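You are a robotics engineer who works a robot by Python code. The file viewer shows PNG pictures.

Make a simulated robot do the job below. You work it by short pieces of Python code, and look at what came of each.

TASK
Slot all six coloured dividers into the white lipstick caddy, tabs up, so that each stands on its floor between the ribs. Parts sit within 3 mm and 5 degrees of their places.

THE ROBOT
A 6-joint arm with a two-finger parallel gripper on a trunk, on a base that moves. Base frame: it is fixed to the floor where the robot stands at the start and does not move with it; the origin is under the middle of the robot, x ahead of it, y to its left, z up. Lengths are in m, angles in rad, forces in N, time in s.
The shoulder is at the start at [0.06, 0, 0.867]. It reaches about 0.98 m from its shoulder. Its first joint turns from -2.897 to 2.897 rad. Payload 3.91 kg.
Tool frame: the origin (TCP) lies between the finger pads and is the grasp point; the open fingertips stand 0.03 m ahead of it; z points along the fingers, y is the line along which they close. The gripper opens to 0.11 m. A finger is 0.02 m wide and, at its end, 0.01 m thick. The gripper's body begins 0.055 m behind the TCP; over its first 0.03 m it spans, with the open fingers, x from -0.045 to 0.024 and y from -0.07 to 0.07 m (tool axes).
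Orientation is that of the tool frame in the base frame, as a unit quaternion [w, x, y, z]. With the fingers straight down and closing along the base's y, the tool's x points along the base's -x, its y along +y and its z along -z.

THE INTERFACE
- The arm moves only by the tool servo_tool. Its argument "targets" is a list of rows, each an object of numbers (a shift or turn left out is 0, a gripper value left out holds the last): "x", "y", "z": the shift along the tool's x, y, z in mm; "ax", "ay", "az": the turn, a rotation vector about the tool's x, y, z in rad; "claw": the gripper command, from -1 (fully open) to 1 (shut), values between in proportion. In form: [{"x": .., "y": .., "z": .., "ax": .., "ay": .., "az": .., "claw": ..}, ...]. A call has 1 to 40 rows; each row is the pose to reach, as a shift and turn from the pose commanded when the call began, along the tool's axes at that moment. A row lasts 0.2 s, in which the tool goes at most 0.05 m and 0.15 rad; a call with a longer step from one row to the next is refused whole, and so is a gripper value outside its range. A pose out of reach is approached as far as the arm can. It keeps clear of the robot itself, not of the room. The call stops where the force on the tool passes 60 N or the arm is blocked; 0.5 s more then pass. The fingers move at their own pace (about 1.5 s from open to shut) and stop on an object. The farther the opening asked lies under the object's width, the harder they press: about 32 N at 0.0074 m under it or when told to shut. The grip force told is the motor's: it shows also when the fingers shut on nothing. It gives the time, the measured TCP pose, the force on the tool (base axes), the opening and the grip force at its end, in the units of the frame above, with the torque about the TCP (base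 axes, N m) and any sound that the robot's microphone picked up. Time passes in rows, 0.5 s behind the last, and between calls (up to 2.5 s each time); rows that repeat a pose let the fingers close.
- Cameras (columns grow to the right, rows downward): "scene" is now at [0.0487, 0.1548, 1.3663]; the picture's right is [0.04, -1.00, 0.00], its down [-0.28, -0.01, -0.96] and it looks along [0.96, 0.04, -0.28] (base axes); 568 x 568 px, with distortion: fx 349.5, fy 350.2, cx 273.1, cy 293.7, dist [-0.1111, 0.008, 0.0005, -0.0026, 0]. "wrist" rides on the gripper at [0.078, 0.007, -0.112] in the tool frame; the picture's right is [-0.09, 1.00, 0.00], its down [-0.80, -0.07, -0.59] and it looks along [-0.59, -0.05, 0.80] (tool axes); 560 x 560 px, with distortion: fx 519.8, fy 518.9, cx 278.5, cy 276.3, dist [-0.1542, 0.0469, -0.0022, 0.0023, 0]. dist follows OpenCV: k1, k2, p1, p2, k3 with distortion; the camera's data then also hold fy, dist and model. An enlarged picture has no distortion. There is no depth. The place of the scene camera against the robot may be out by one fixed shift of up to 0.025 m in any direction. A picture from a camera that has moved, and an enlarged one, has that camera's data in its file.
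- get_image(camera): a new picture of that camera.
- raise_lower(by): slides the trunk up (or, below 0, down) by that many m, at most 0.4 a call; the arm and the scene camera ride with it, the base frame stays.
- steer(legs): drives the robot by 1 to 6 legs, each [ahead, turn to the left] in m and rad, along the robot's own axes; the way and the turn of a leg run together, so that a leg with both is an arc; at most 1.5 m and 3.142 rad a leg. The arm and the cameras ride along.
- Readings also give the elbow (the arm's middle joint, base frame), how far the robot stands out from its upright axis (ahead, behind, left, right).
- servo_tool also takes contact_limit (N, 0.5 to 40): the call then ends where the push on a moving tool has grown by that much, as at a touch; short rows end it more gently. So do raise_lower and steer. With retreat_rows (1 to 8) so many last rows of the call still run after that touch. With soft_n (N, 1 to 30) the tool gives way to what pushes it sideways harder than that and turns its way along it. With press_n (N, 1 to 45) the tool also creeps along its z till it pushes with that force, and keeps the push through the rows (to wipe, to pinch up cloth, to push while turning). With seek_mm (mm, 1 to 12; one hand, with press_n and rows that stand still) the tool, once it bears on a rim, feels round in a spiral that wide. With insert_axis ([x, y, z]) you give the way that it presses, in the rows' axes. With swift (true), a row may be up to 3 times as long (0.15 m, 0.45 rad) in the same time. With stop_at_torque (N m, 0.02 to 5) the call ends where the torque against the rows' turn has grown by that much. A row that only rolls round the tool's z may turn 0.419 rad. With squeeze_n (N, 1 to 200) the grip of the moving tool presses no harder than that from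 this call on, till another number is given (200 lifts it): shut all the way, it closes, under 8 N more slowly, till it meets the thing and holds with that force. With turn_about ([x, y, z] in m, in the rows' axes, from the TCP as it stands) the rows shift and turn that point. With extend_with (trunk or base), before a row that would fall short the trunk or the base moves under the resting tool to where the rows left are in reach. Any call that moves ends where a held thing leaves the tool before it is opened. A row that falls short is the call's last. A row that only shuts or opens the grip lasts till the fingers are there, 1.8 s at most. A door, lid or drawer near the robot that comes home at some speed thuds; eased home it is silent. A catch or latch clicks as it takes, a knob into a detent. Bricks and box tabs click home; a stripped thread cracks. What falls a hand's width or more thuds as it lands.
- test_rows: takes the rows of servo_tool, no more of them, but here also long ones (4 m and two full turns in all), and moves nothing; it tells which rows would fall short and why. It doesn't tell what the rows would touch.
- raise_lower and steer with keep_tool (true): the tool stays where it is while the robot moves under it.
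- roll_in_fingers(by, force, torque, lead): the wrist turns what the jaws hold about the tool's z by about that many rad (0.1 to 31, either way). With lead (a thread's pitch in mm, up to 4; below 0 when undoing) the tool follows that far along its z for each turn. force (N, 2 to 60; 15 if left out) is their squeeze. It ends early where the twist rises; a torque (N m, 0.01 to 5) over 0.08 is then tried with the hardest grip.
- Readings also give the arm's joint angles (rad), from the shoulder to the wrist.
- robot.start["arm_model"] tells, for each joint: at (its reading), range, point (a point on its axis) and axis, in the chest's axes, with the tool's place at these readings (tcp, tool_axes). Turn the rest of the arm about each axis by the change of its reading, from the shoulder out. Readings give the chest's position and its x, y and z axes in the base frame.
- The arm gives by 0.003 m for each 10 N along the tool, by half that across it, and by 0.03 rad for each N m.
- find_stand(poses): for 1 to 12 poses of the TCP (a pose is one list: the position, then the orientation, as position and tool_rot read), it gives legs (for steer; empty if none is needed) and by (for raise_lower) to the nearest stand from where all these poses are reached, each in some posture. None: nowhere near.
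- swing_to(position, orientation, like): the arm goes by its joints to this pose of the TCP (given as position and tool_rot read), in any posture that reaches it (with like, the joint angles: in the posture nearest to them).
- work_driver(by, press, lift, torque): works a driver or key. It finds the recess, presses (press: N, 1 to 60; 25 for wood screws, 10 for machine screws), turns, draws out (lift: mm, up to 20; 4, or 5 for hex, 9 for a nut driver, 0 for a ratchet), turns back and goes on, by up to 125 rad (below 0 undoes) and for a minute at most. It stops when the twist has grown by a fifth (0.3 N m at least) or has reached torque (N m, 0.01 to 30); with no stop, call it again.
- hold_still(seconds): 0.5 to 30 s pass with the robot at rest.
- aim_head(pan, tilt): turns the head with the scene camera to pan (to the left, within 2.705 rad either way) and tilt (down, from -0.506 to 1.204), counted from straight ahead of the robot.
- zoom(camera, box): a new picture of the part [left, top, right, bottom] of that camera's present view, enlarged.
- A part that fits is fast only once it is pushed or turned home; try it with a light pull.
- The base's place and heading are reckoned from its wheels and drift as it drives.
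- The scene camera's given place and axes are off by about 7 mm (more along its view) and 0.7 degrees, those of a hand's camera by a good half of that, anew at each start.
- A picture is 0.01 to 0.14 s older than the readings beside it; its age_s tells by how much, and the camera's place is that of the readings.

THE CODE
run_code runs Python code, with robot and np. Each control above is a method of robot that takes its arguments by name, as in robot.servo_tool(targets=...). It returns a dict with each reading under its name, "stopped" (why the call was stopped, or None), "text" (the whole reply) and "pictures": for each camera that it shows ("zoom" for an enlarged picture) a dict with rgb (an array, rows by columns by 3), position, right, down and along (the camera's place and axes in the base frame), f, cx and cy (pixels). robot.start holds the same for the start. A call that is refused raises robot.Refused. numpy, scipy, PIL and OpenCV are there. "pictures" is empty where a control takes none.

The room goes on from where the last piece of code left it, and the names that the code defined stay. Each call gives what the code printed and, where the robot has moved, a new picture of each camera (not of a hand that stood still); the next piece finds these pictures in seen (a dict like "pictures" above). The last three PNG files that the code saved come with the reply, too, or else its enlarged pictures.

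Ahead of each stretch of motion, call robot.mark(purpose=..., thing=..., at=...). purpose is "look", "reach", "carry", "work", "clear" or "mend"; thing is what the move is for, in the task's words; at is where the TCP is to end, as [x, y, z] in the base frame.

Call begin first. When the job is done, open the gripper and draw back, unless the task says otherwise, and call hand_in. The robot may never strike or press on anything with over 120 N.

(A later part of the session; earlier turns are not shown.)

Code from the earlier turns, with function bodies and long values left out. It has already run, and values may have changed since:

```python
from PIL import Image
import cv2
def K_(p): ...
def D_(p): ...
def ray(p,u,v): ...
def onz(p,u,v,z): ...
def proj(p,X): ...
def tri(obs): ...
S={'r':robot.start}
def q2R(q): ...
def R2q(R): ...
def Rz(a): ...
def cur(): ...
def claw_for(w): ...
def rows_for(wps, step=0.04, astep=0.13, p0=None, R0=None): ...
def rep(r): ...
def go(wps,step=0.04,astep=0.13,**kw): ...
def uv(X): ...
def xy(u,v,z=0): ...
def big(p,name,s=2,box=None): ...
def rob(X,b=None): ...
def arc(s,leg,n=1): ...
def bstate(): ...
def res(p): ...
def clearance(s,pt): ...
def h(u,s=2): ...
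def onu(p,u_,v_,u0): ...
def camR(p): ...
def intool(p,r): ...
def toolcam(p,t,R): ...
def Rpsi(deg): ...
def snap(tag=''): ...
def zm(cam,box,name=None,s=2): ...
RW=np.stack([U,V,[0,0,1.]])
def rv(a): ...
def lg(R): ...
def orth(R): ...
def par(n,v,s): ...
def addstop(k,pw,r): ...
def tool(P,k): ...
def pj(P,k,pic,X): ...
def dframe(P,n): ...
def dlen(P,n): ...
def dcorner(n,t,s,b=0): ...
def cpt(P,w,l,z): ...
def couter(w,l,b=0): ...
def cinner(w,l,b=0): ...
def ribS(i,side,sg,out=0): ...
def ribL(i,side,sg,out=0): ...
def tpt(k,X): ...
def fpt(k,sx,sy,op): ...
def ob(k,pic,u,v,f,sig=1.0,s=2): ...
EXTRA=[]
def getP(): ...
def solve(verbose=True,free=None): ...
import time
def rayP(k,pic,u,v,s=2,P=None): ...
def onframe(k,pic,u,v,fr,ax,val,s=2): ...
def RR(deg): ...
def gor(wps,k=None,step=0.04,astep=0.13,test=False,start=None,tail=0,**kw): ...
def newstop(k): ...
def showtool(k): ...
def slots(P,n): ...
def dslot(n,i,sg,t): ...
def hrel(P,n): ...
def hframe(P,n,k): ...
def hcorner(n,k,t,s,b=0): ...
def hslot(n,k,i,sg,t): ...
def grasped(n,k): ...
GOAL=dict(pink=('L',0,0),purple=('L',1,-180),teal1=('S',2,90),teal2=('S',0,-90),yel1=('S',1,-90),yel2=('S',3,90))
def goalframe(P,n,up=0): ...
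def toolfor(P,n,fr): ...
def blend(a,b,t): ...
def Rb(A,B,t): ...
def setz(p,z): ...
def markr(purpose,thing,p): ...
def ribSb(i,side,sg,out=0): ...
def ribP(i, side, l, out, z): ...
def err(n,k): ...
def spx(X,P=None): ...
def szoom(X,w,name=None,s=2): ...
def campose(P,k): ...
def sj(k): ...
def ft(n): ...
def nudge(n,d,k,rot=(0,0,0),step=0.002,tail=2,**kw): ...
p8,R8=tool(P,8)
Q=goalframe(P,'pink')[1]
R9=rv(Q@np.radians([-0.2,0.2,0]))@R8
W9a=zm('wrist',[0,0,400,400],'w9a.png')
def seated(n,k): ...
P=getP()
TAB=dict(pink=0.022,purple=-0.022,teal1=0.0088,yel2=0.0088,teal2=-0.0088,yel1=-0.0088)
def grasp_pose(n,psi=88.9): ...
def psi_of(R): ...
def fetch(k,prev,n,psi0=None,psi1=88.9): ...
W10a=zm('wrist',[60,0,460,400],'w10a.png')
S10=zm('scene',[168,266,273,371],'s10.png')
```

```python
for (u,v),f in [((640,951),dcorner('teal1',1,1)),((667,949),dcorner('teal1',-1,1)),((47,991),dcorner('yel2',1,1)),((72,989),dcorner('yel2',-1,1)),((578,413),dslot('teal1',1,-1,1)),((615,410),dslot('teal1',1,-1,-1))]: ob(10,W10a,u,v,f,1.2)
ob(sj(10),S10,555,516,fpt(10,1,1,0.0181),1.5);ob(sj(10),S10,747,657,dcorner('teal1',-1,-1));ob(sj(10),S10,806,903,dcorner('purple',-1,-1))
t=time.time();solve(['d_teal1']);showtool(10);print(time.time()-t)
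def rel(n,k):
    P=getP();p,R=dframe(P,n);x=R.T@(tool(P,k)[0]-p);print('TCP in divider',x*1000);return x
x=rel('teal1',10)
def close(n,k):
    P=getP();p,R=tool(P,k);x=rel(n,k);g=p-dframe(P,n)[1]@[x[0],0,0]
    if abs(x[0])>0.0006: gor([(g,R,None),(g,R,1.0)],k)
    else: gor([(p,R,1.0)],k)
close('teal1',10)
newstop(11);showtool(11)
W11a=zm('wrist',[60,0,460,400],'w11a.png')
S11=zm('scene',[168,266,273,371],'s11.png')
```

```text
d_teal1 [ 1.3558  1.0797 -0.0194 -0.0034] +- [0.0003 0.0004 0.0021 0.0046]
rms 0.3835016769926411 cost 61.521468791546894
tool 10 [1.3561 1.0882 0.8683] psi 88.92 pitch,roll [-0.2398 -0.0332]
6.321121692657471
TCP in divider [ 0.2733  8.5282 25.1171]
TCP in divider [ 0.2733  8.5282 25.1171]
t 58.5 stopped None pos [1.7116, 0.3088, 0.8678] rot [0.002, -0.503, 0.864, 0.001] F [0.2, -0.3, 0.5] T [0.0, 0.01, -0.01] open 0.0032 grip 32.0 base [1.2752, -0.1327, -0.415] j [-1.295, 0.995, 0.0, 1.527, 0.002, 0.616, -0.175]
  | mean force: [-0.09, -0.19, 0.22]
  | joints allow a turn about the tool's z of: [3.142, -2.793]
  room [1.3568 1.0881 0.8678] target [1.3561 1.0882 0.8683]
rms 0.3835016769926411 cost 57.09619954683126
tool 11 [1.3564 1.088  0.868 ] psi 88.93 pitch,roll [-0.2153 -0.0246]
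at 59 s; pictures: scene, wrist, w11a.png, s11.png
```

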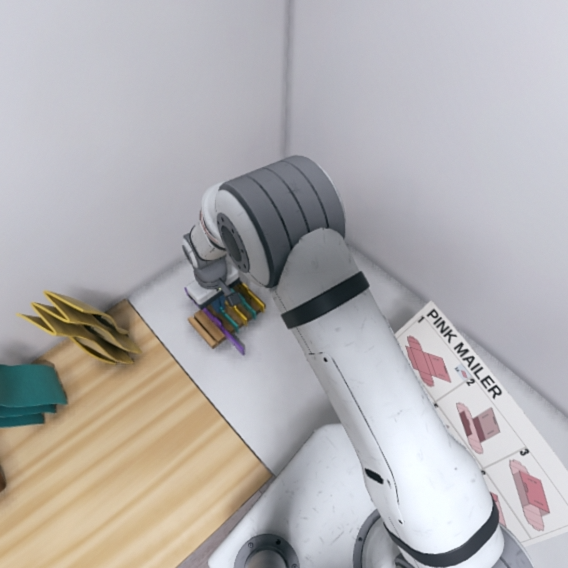

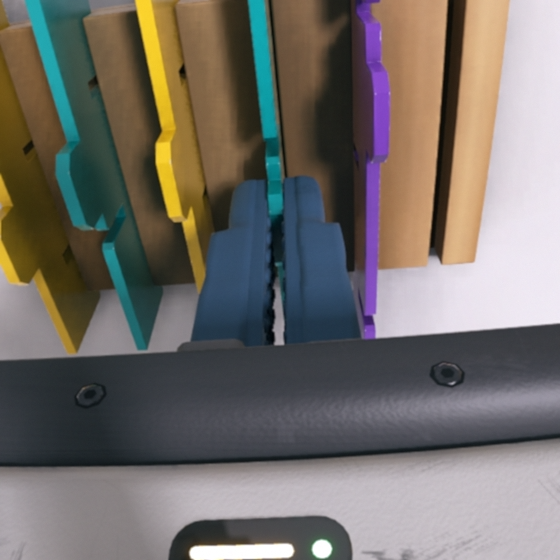

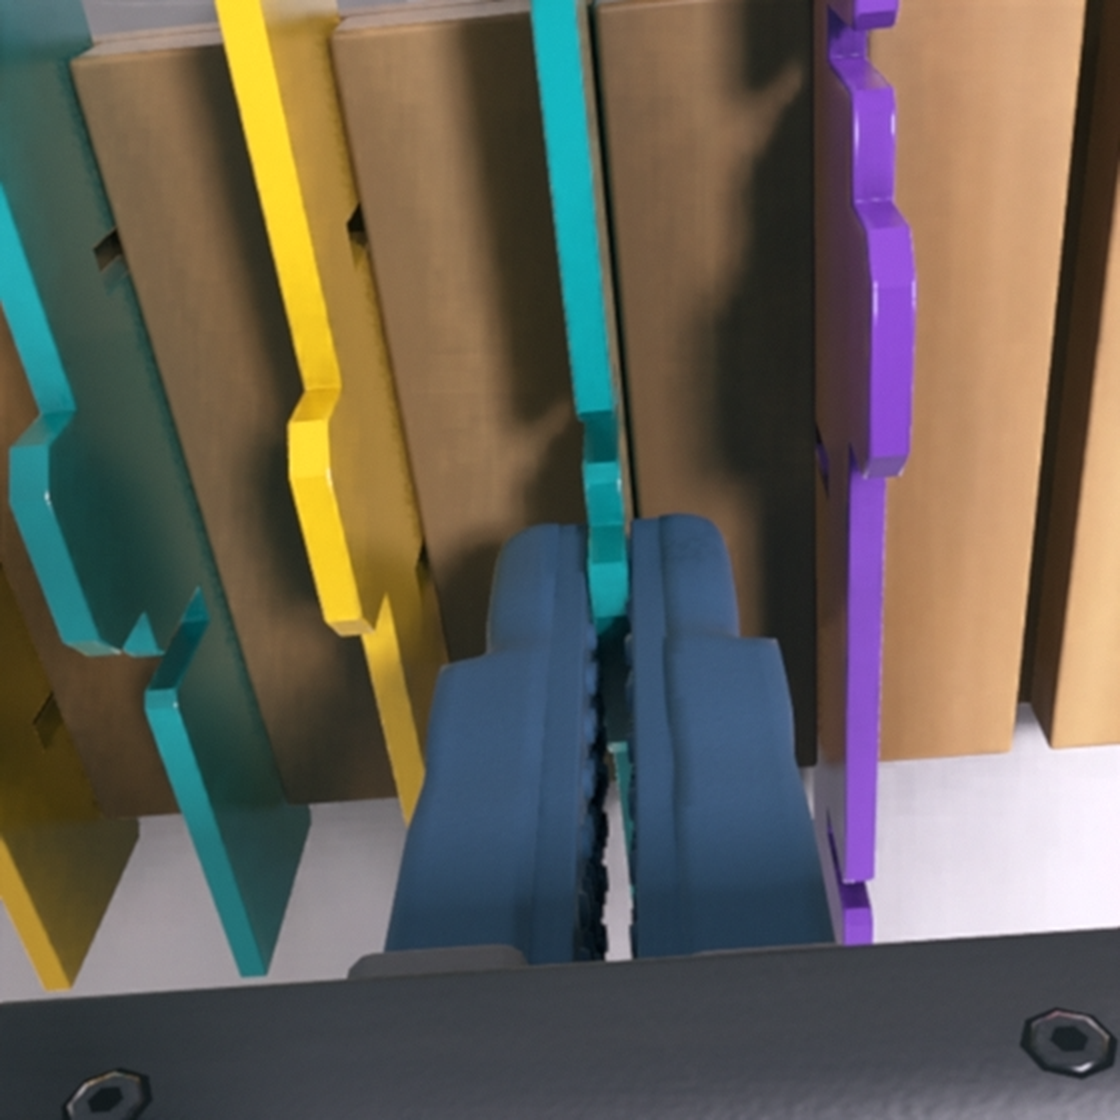

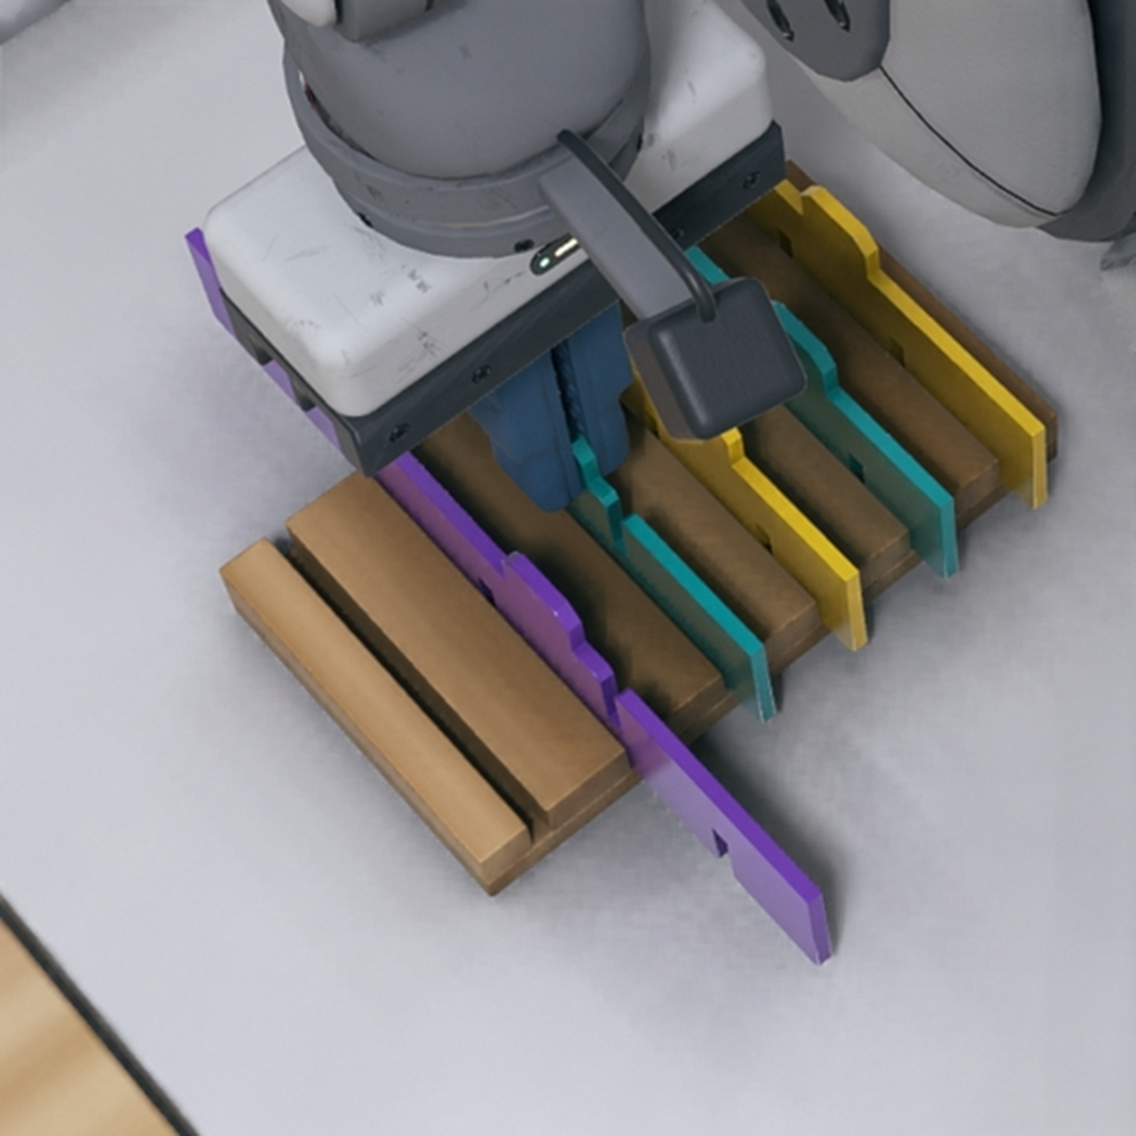

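```python
grasped('teal1',11)
for (u,v),f in [((243,977),dcorner('teal2',1,1)),((268,975),dcorner('teal2',-1,1)),((47,991),dcorner('yel2',1,1)),((72,989),dcorner('yel2',-1,1)),((575,413),hslot('teal1',11,1,-1,1)),((612,410),hslot('teal1',11,1,-1,-1)),((845,881),dslot('purple',3,-1,1)),((874,879),dslot('purple',3,-1,-1))]: ob(11,W11a,u,v,f,1.2)
for (u,v),f in [((749,657),hcorner('teal1',11,-1,-1)),((763,649),hcorner('teal1',11,1,-1)),((764,723),hcorner('teal1',11,-1,-1,1)),((777,715),hcorner('teal1',11,1,-1,1)),((806,903),dcorner('purple',-1,-1))]: ob(sj(11),S11,u,v,f,1.2)
solve(['h_teal1']);showtool(11)
def nice(n): return n.rstrip('12').replace('yel','yellow')+' divider'
def carry(n,k,up=0.006,test=False):
    P=getP();p,R=tool(P,k);ph,Rh=toolfor(P,n,goalframe(P,n,P['CD'][0]+P['dz'][0]+up))
    dpsi=np.degrees(P['C'][3])+GOAL[n][2]+90-psi_of(R)
    def Rm(t): return Rz(np.radians(dpsi*(t-1)))@Rh
    wps=[(setz(p,0.884),R),(setz(p,0.905),R),(setz(blend(p,ph,0.02),0.93),Rm(0.01)),(setz(blend(p,ph,0.12),0.945),Rm(0.1)),(setz(blend(p,ph,0.5),0.948),Rm(0.5)),(setz(blend(p,ph,0.87),0.945),Rm(0.9)),(setz(blend(p,ph,0.985),0.934),Rm(1.0)),(setz(ph,0.921),Rh),(ph,Rh,None,0.007)]
    if test: gor(wps,k,astep=0.147,test=True);return
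    markr('carry',nice(n),toolfor(P,n,goalframe(P,n,P['dz'][0]))[0])
    gor(wps,k,astep=0.147)
carry('teal1',11,test=True)
carry('teal1',11)
newstop(12);showtool(12);err('teal1',12)
W12a=zm('wrist',[60,0,500,440],'w12a.png')
S12=zm('scene',[243,220,348,325],'s12.png')
```

```text
h_teal1 [-0.0001  0.0086  0.0252 -0.0042 -0.0016  0.    ] +- [0.0002 0.0004 0.0006 0.0017 0.0038 0.0027]
rms 0.3861724474975718 cost 65.43983398283379
tool 11 [1.3564 1.0882 0.8682] psi 88.94 pitch,roll [-0.244  -0.0387]
16 every row is in reach
t 62.2 stopped None pos [1.888, 0.1749, 0.9095] rot [0.004, 0.938, -0.346, -0.004] F [0.0, -0.2, -1.0] T [0.01, 0.01, 0.0] open 0.003 grip 31.9 base [1.2753, -0.1328, -0.415] j [-0.946, 1.016, 0.0, 1.328, 0.003, 0.806, -1.904]
  | joints allow a turn about the tool's z of: [4.887, -1.047]
  room [1.5758 1.0546 0.9095] target [1.5755 1.0554 0.9087]
rms 0.3861724474975718 cost 62.88876017149617
tool 12 [1.5768 1.0546 0.9092] psi 168.04 pitch,roll [-0.2956  0.5132]
err mm (across,along,up) [-0.6722 -1.458  44.7597] deg (pitch,roll,yaw) [ 0.0562  0.419  -0.2341]
at 62 s; pictures: scene, wrist, w12a.png, s12.png
```

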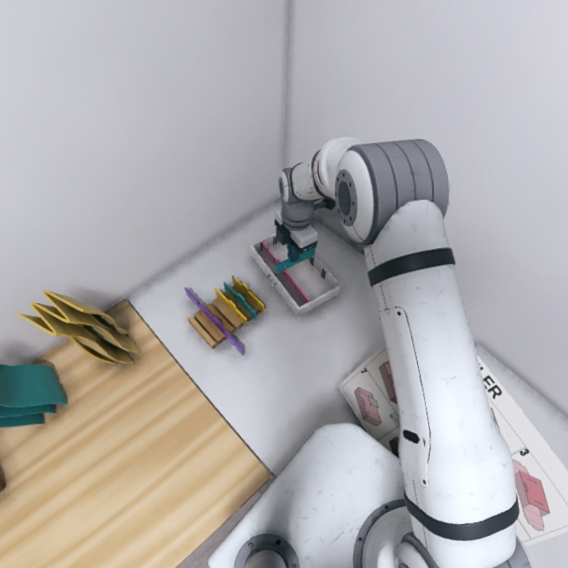

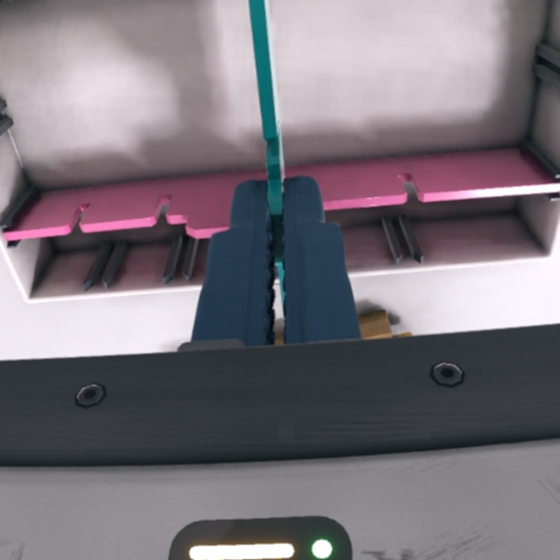

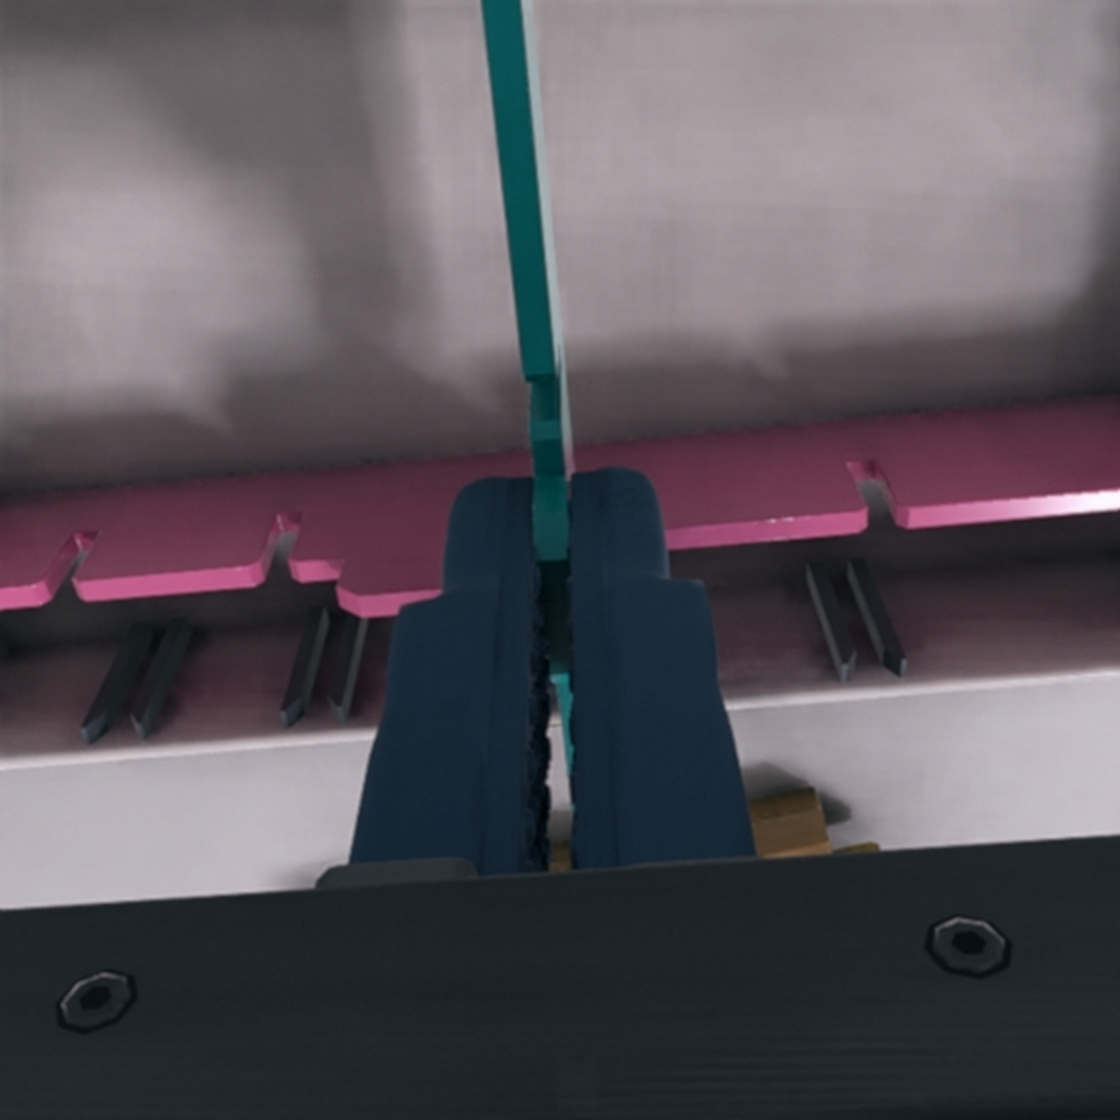

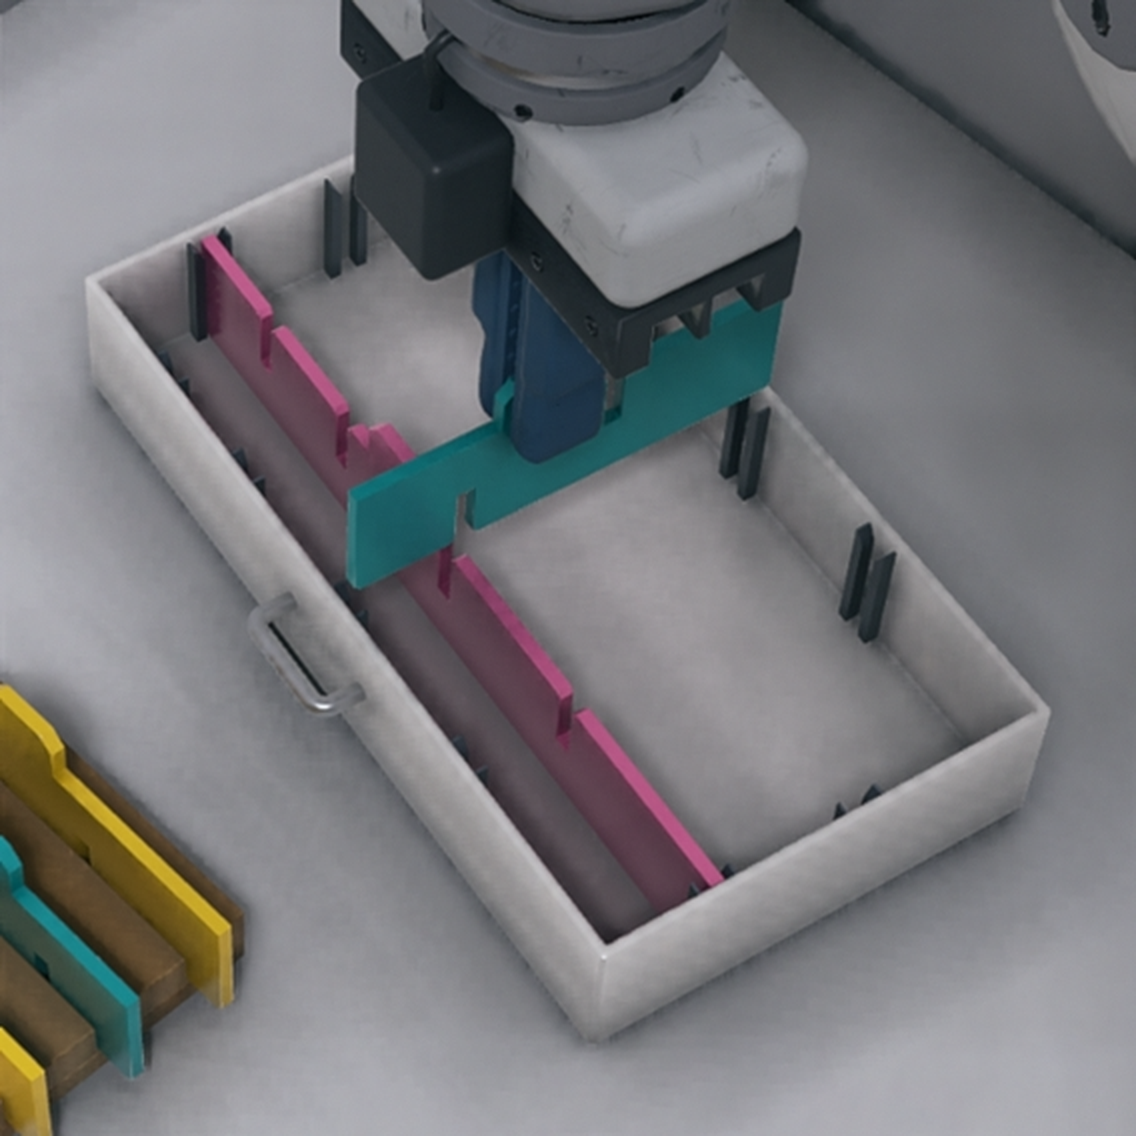

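```python
P=getP()
S12n=szoom(hcorner('teal1',12,0,0,0.9)(P),52,'s12n.png')
W12b=zm('wrist',[10,130,210,330],'w12b.png')
W12c=zm('wrist',[360,110,560,310],'w12c.png')
```

```text
at 62 s; pictures: s12n.png, w12b.png, w12c.png
```

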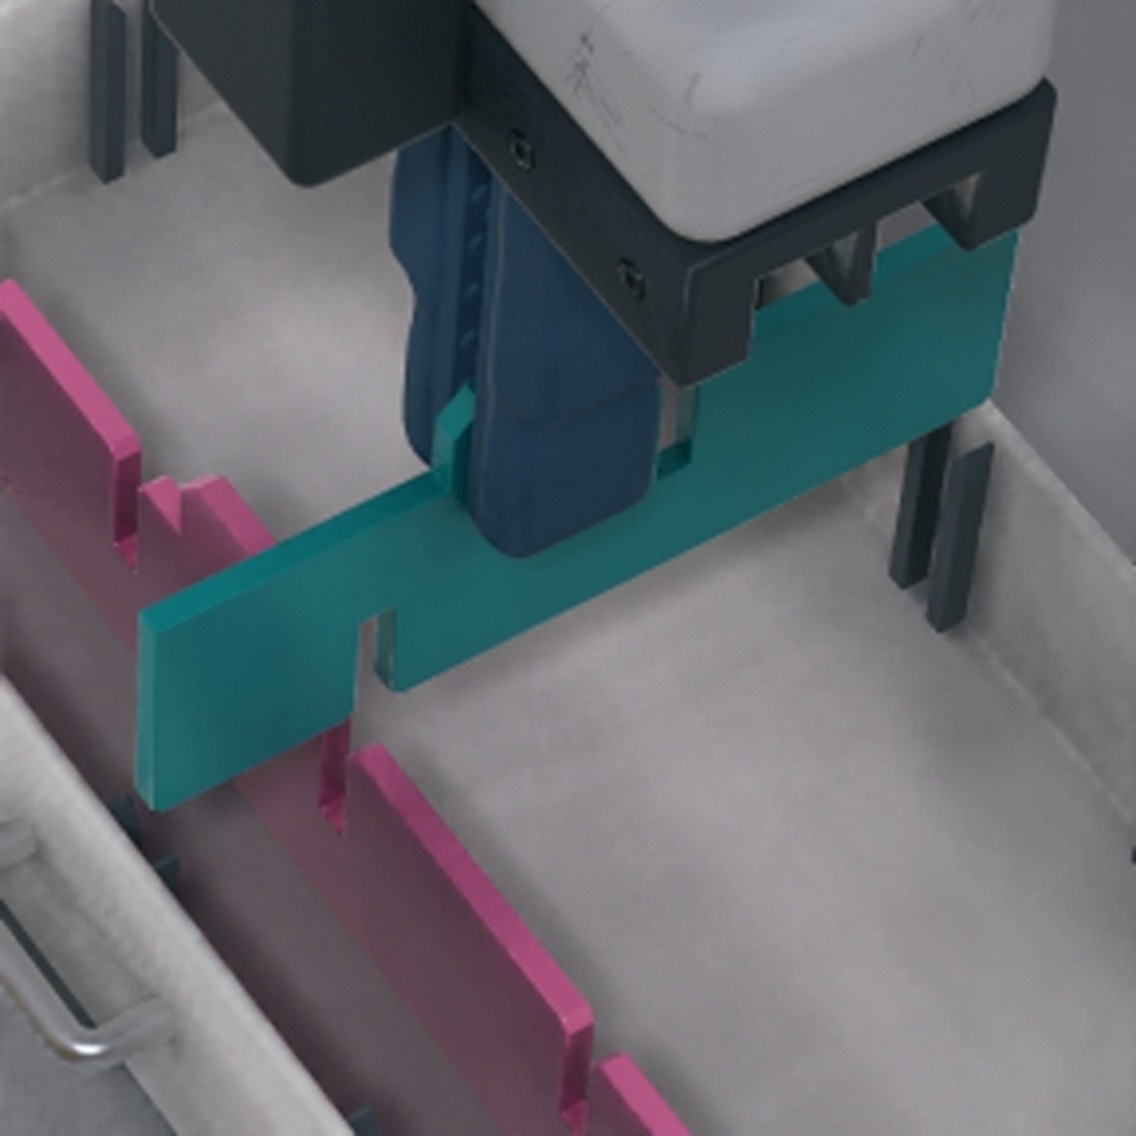

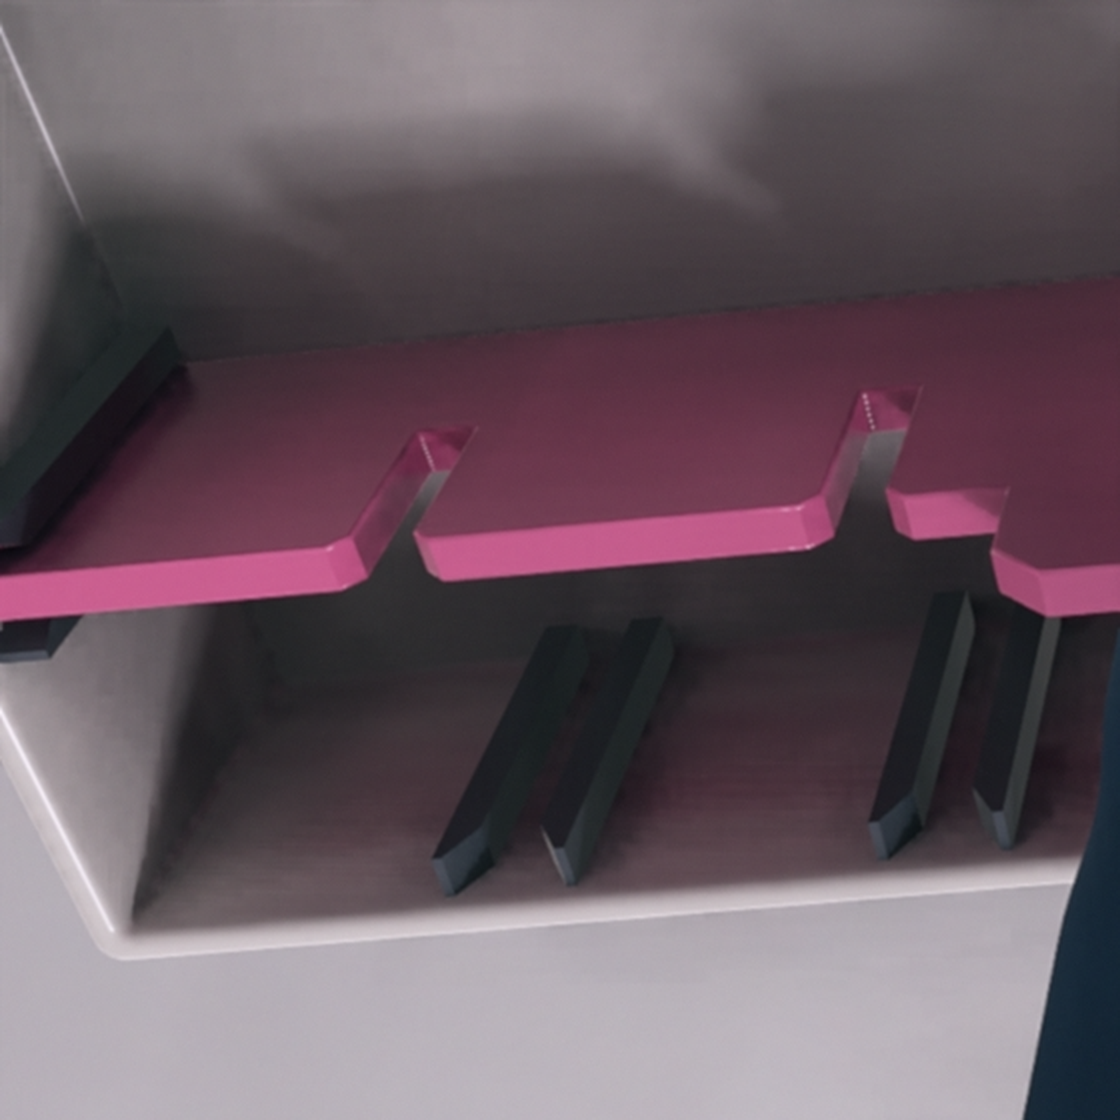

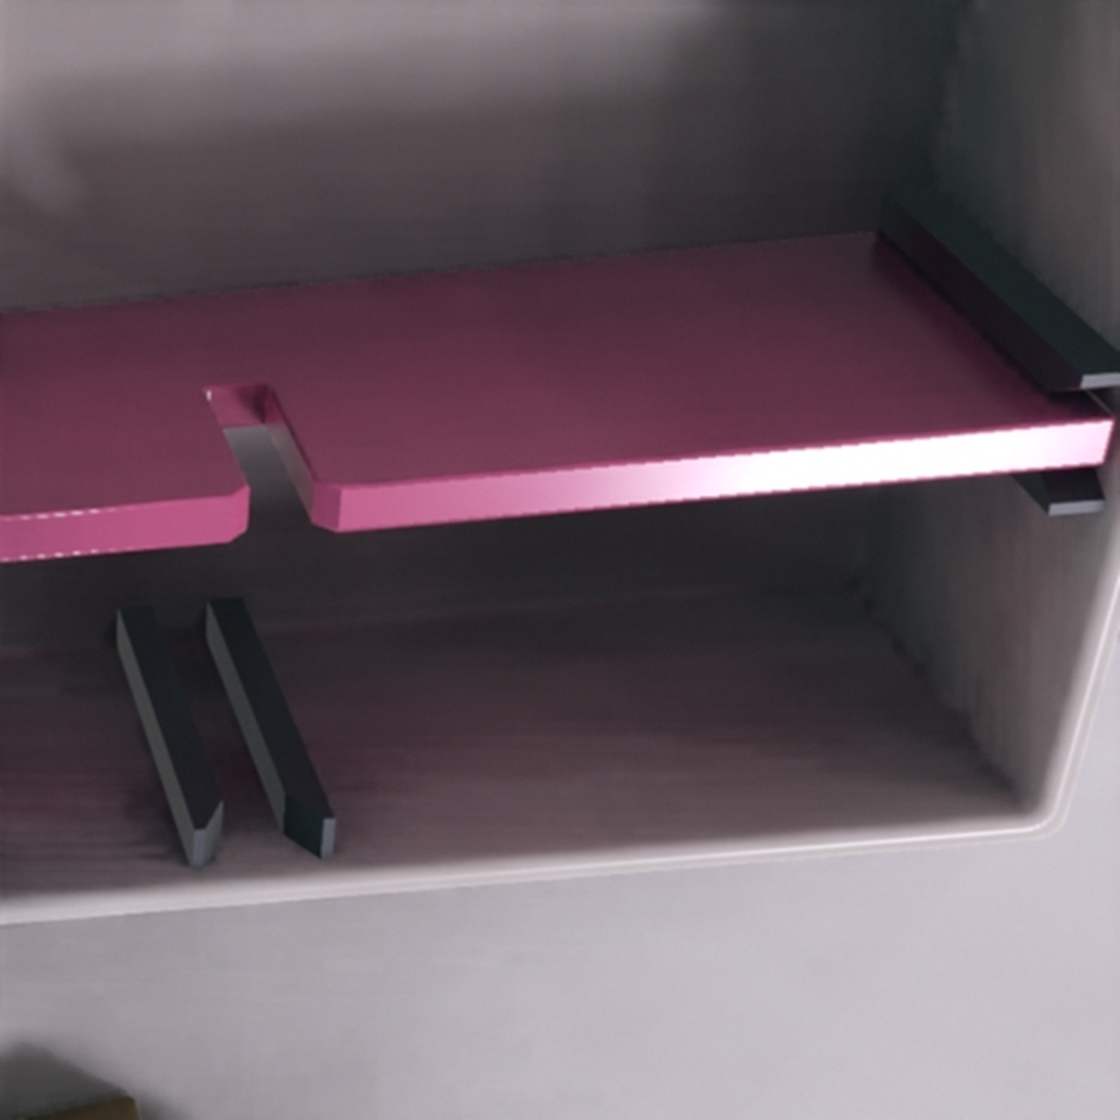

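```python
for (u,v),f in [((446,896),ribS(0,-1,1)),((431,859),ribS(0,-1,1,1)),((578,884),ribS(0,-1,-1)),((565,847),ribS(0,-1,-1,1)),((878,859),ribS(1,-1,1)),((868,822),ribS(1,-1,1,1)),((1012,848),ribS(1,-1,-1)),((1003,810),ribS(1,-1,-1,1)),
   ((547,628),ribP(0,-1,2,1,1)),((662,618),ribP(0,-1,-2,1,1)),((934,594),ribP(1,-1,2,1,1)),((966,591),ribP(1,-1,1,1,1))]: ob(12,W12b,u,v,f,2.5)
for (u,v),f in [((191,867),ribS(3,-1,1)),((194,829),ribS(3,-1,1,1)),((333,856),ribS(3,-1,-1)),((336,818),ribS(3,-1,-1,1)),((118,608),ribP(3,-1,2,1,1)),((151,606),ribP(3,-1,1,1,1)),((208,601),ribP(3,-1,-1,1,1)),((242,598),ribP(3,-1,-2,1,1)),((1049,515),ribL(0,-1,-1,1)),((1102,510),ribL(0,-1,-1,0)),((1084,376),ribL(0,-1,1,1))]: ob(12,W12c,u,v,f,2.5)
ob(12,W12a,523,377,hslot('teal1',12,1,-1,1),1.5);ob(12,W12a,556,374,hslot('teal1',12,1,-1,-1),1.5)
for (u,v),f in [((139,611),hcorner('teal1',12,1,1)),((156,634),hcorner('teal1',12,-1,1)),((993,442),ribS(2,1,-1)),((179,856),ribS(2,-1,-1,1)),((373,1109),ribS(3,-1,1,1))]: ob(sj(12),S12n,u,v,f,2.0)
t=time.time();solve(['Mt','C','CW','Ls','h_teal1','dz']);print(time.time()-t);showtool(12);err('teal1',12);err('pink',9)
def draw(k,pic,segs,name,s=2):
    im=np.array(Image.fromarray(pic['rgb']).resize((pic['rgb'].shape[1]*s,pic['rgb'].shape[0]*s),Image.LANCZOS));P=getP()
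    for a,b,col in segs:
        A=(pj(P,k,pic,a(P))+0.5)*s-0.5;B=(pj(P,k,pic,b(P))+0.5)*s-0.5
        cv2.line(im,tuple((A*16).round().astype(int).tolist()),tuple((B*16).round().astype(int).tolist()),col,1,cv2.LINE_AA,4)
    Image.fromarray(im).save(name)
def hsegs(n,k,col=(255,0,0)):
    o=[]
    for t_ in (-1,1):
        cs=[hcorner(n,k,t_,*a) for a in [(-1,0),(1,0),(1,1),(-1,1)]];o+=[(cs[i],cs[(i+1)%4],col) for i in range(4)]
    return o
def csegs(col=(0,0,255)):
    cs=[cinner(*a) for a in [(-1,-1),(1,-1),(1,1),(-1,1)]];return [(cs[i],cs[(i+1)%4],col) for i in range(4)]
draw('S12',S12n,hsegs('teal1',12)+csegs(),'ov.png')
```

```text
Mt [ 0.0775  0.0068 -0.1121] +- [0.0003 0.0003 0.0005]
Ls [0.1224] +- [0.0002]
C [ 1.5844  1.0559  0.8418 -0.2046] +- [0.0003 0.0003 0.0006 0.0012]
CW [0.1237] +- [0.0003]
dz [0.0012] +- [0.0006]
h_teal1 [-0.0001  0.0084  0.0255 -0.0042 -0.0016  0.0004] +- [0.0002 0.0003 0.0005 0.0017 0.0038 0.0026]
rms 0.39518565492330415 cost 74.93599341157724
6.972152233123779
tool 12 [1.5765 1.0545 0.9092] psi 168.06 pitch,roll [-0.2836  0.5302]
err mm (across,along,up) [-1.1461 -0.9743 44.4937] deg (pitch,roll,yaw) [ 0.0428  0.44   -0.1897]
err mm (across,along,up) [-0.1068 -0.0211  1.2282] deg (pitch,roll,yaw) [0.0199 0.0103 0.0306]
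at 62 s; pictures: ov.png
```

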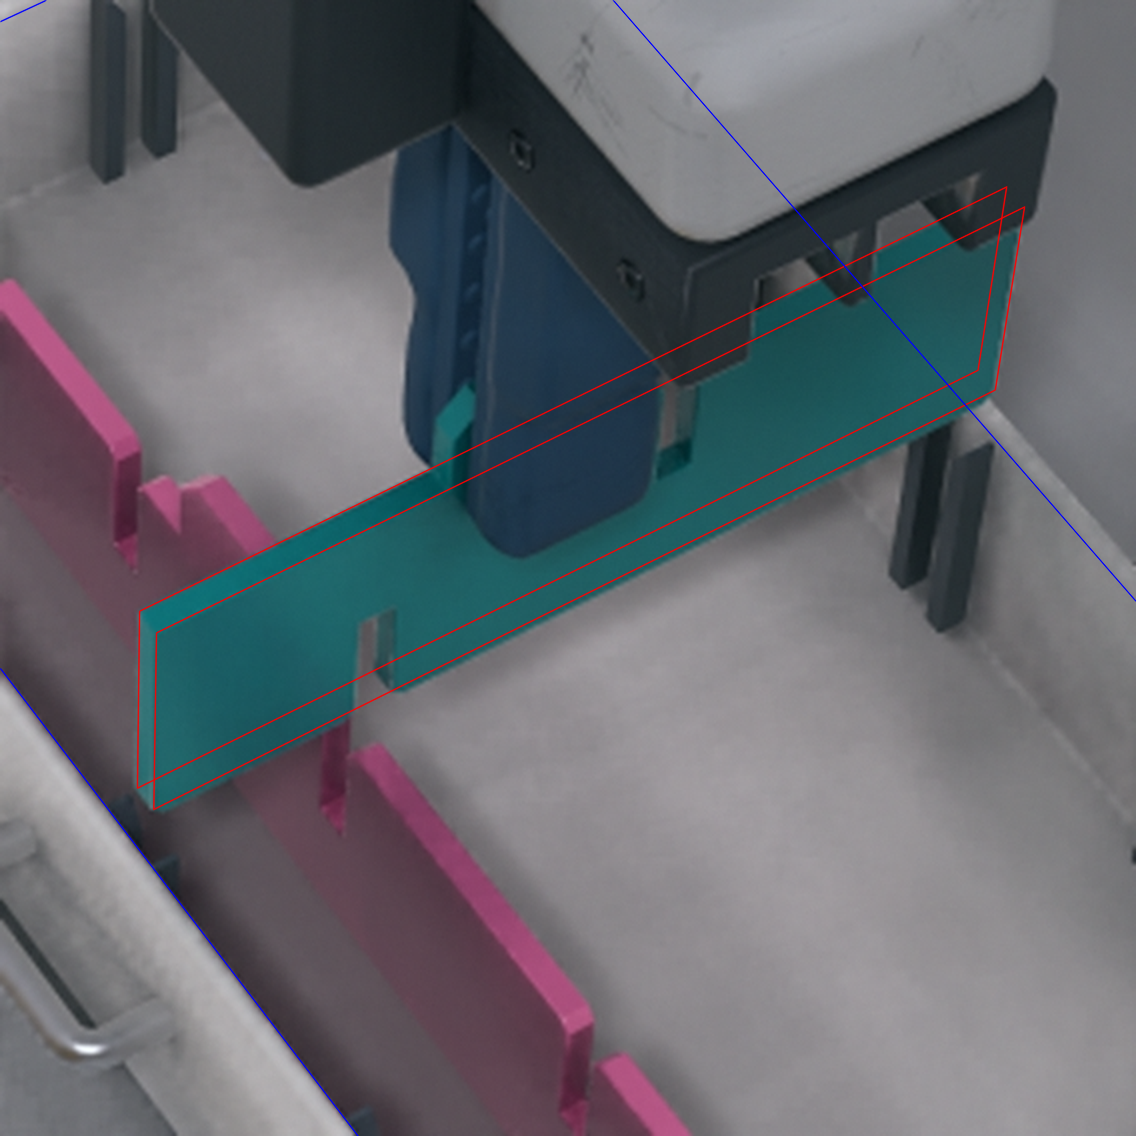

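```python
def boterr(n,k):
    P=getP();q,Q=goalframe(P,n,P['dz'][0]);e=Q.T@(hcorner(n,k,0,0,1)(P)-(q-[0,0,P['H'][0]]));return e,Q
def enter(n,k,depth=0.0035):
    P=getP();p,R=tool(P,k);e,Q=boterr(n,k);print('bottom err',e*1000)
    p0=p-Q@e;cd=P['CD'][0]
    gor([(p0+[0,0,min(cd+0.003,e[2])],R,None,0.0045),(p0+[0,0,cd-depth],R,None,0.0022)],k,tail=2,contact_limit=6);ft(n)
enter('teal1',12)
newstop(13);showtool(13);err('teal1',13)
S13n=szoom(hcorner('teal1',12,0,0,0.9)(getP()),52,'s13n.png')
```

```text
bottom err [-1.4096 -0.9482 43.2715]
t 63.5 stopped None pos [1.8879, 0.1779, 0.8991] rot [0.004, 0.938, -0.346, -0.004] F [0.6, -0.1, -0.7] T [-0.01, 0.0, -0.02] open 0.003 grip 31.7 base [1.2752, -0.1327, -0.415] j [-0.949, 1.037, 0.0, 1.316, 0.003, 0.799, -1.901]
  | mean force: [0.42, -0.27, -0.14]
  | joints allow a turn about the tool's z of: [4.887, -1.047]
  room [1.5742 1.0572 0.8991] target [1.5759 1.056  0.8993]
F (across,along,up) [ 0.065 -0.495 -0.14 ] T [-0.0065  0.0076 -0.02  ]
rms 0.39518565492330415 cost 70.75110135587224
tool 13 [1.5743 1.0576 0.8986] psi 168.01 pitch,roll [-0.2853  0.5325]
err mm (across,along,up) [ 1.5137  1.8405 33.9291] deg (pitch,roll,yaw) [ 0.0447  0.4423 -0.2395]
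at 64 s; pictures: scene, wrist, s13n.png
```

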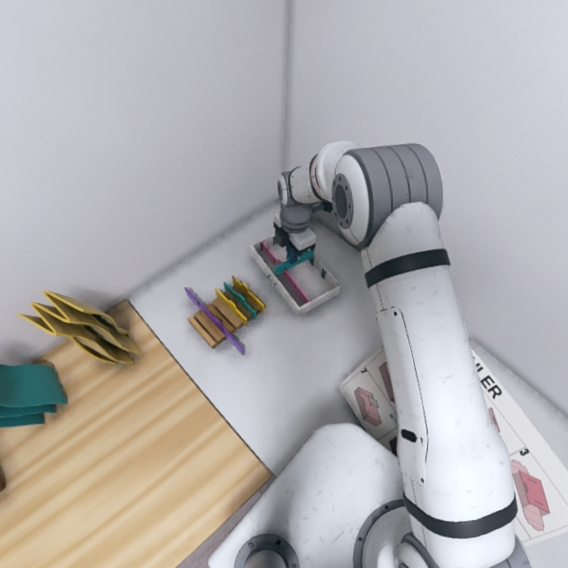

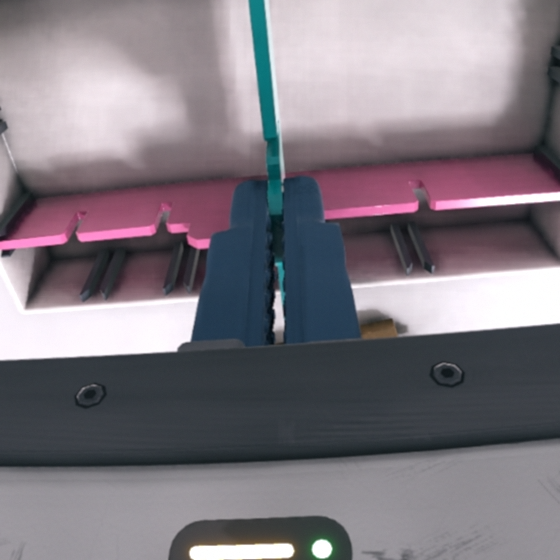

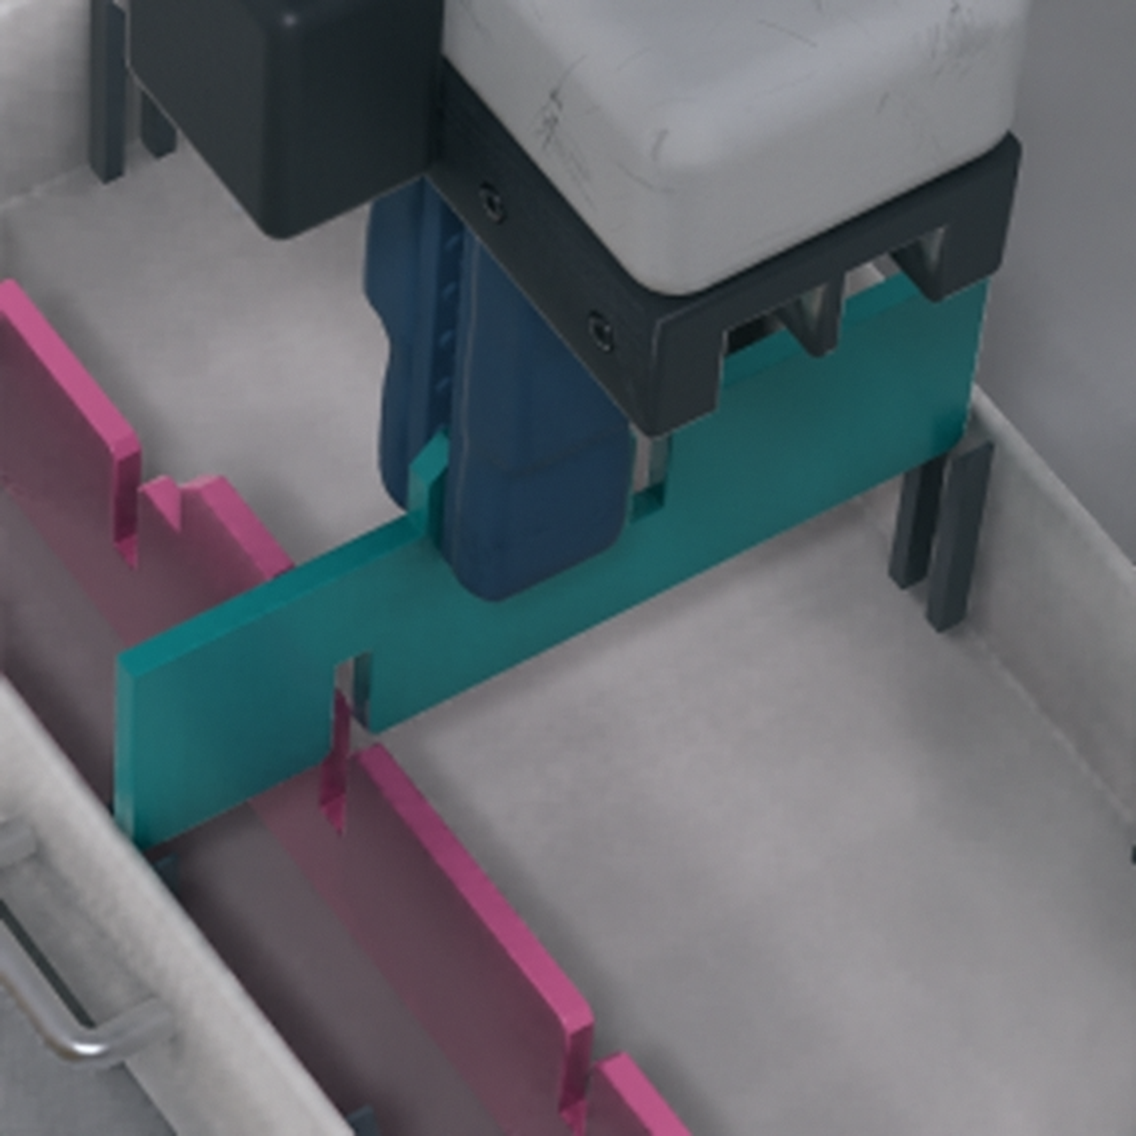

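```python
for (u,v),f in [((117,656),hcorner('teal1',13,1,1)),((133,678),hcorner('teal1',13,-1,1)),((993,442),ribS(2,1,-1)),((179,856),ribS(2,-1,-1,1)),((373,1109),ribS(3,-1,1,1))]: ob(sj(13),S13n,u,v,f,2.0)
solve(False,['k13','jS13']);err('teal1',13);print(boterr('teal1',13)[0]*1000)
W13c=zm('wrist',[360,110,560,310],'w13c.png')
```

```text
rms 0.4002977793862817 cost 74.30678002288032
err mm (across,along,up) [ 1.2982  1.1607 34.0665] deg (pitch,roll,yaw) [ 0.0162  0.4516 -0.2305]
[ 1.0278  1.1709 32.8444]
at 64 s; pictures: w13c.png
```

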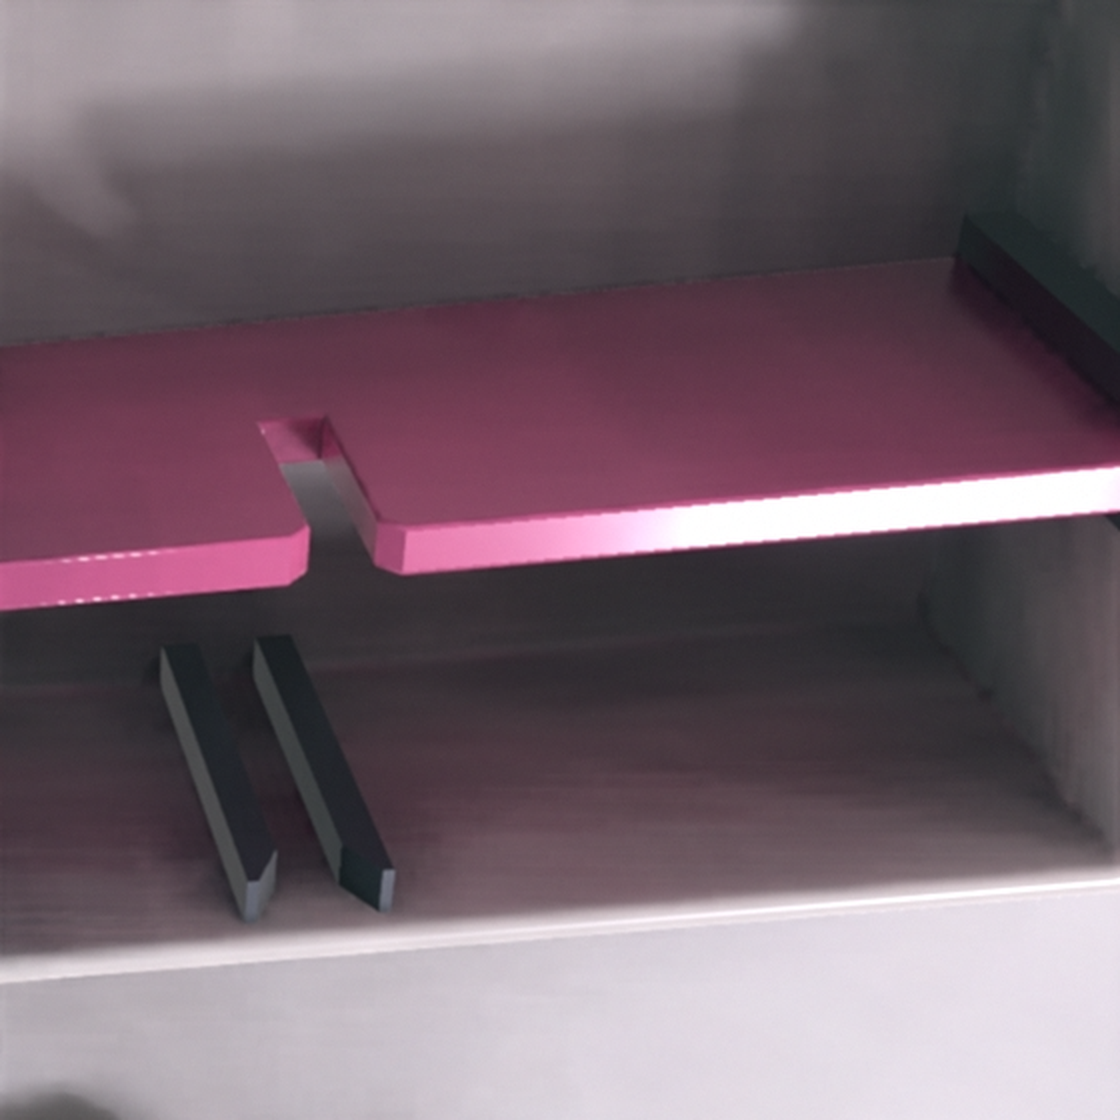

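```python
for (u,v),f in [((243,921),ribS(3,-1,1)),((246,882),ribS(3,-1,1,1)),((391,910),ribS(3,-1,-1)),((395,869),ribS(3,-1,-1,1)),((162,647),ribP(3,-1,2,1,1)),((195,644),ribP(3,-1,1,1,1)),((255,638),ribP(3,-1,-1,1,1)),((291,635),ribP(3,-1,-2,1,1))]: ob(13,W13c,u,v,f,2.5)
solve(False,['k13','jS13']);err('teal1',13);print(boterr('teal1',13)[0]*1000)
def seat(n,k,gain=0.6,over=0.0012):
    P=getP();p,R=tool(P,k);e,Q=boterr(n,k);print('bottom err',e*1000)
    p0=p-Q@(e*[gain,gain,1])
    gor([(p0+[0,0,e[2]-0.004],R,None,0.003),(p0+[0,0,0.003],R,None,0.0045),(p0-[0,0,over],R,None,0.0022)],k,tail=2,contact_limit=10);ft(n)
seat('teal1',13)
newstop(14);showtool(14);err('teal1',14)
S14n=szoom(hcorner('teal1',13,0,0,0.9)(getP()),60,'s14n.png')
```

```text
rms 0.40185747578150427 cost 77.22038136144431
err mm (across,along,up) [ 0.9094  1.0434 34.1607] deg (pitch,roll,yaw) [ 0.0007  0.4826 -0.2051]
[ 0.6204  1.0444 32.9387]
bottom err [ 0.6204  1.0444 32.9387]
t 66.1 stopped None pos [1.8871, 0.1772, 0.8655] rot [0.004, 0.938, -0.346, -0.003] F [0.1, -0.3, 1.8] T [0.0, -0.03, 0.01] open 0.003 grip 32.0 base [1.2752, -0.1327, -0.415] j [-0.949, 1.094, 0.0, 1.3, 0.002, 0.757, -1.899]
  | mean force: [-0.54, -0.14, 1.6]
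  | joints allow a turn about the tool's z of: [4.887, -1.047]
  room [1.5739 1.0562 0.8655] target [1.5755 1.0564 0.8647]
F (across,along,up) [-0.4556  0.3219  1.6   ] T [-0.0229 -0.0194  0.01  ]
rms 0.40185747578150427 cost 79.15008715107282
tool 14 [1.5743 1.0568 0.8653] psi 168.03 pitch,roll [-0.2111  0.4856]
err mm (across,along,up) [0.6823 1.7007 0.6409] deg (pitch,roll,yaw) [-0.0297  0.3955 -0.2215]
at 66 s; pictures: scene, wrist, s14n.png
```

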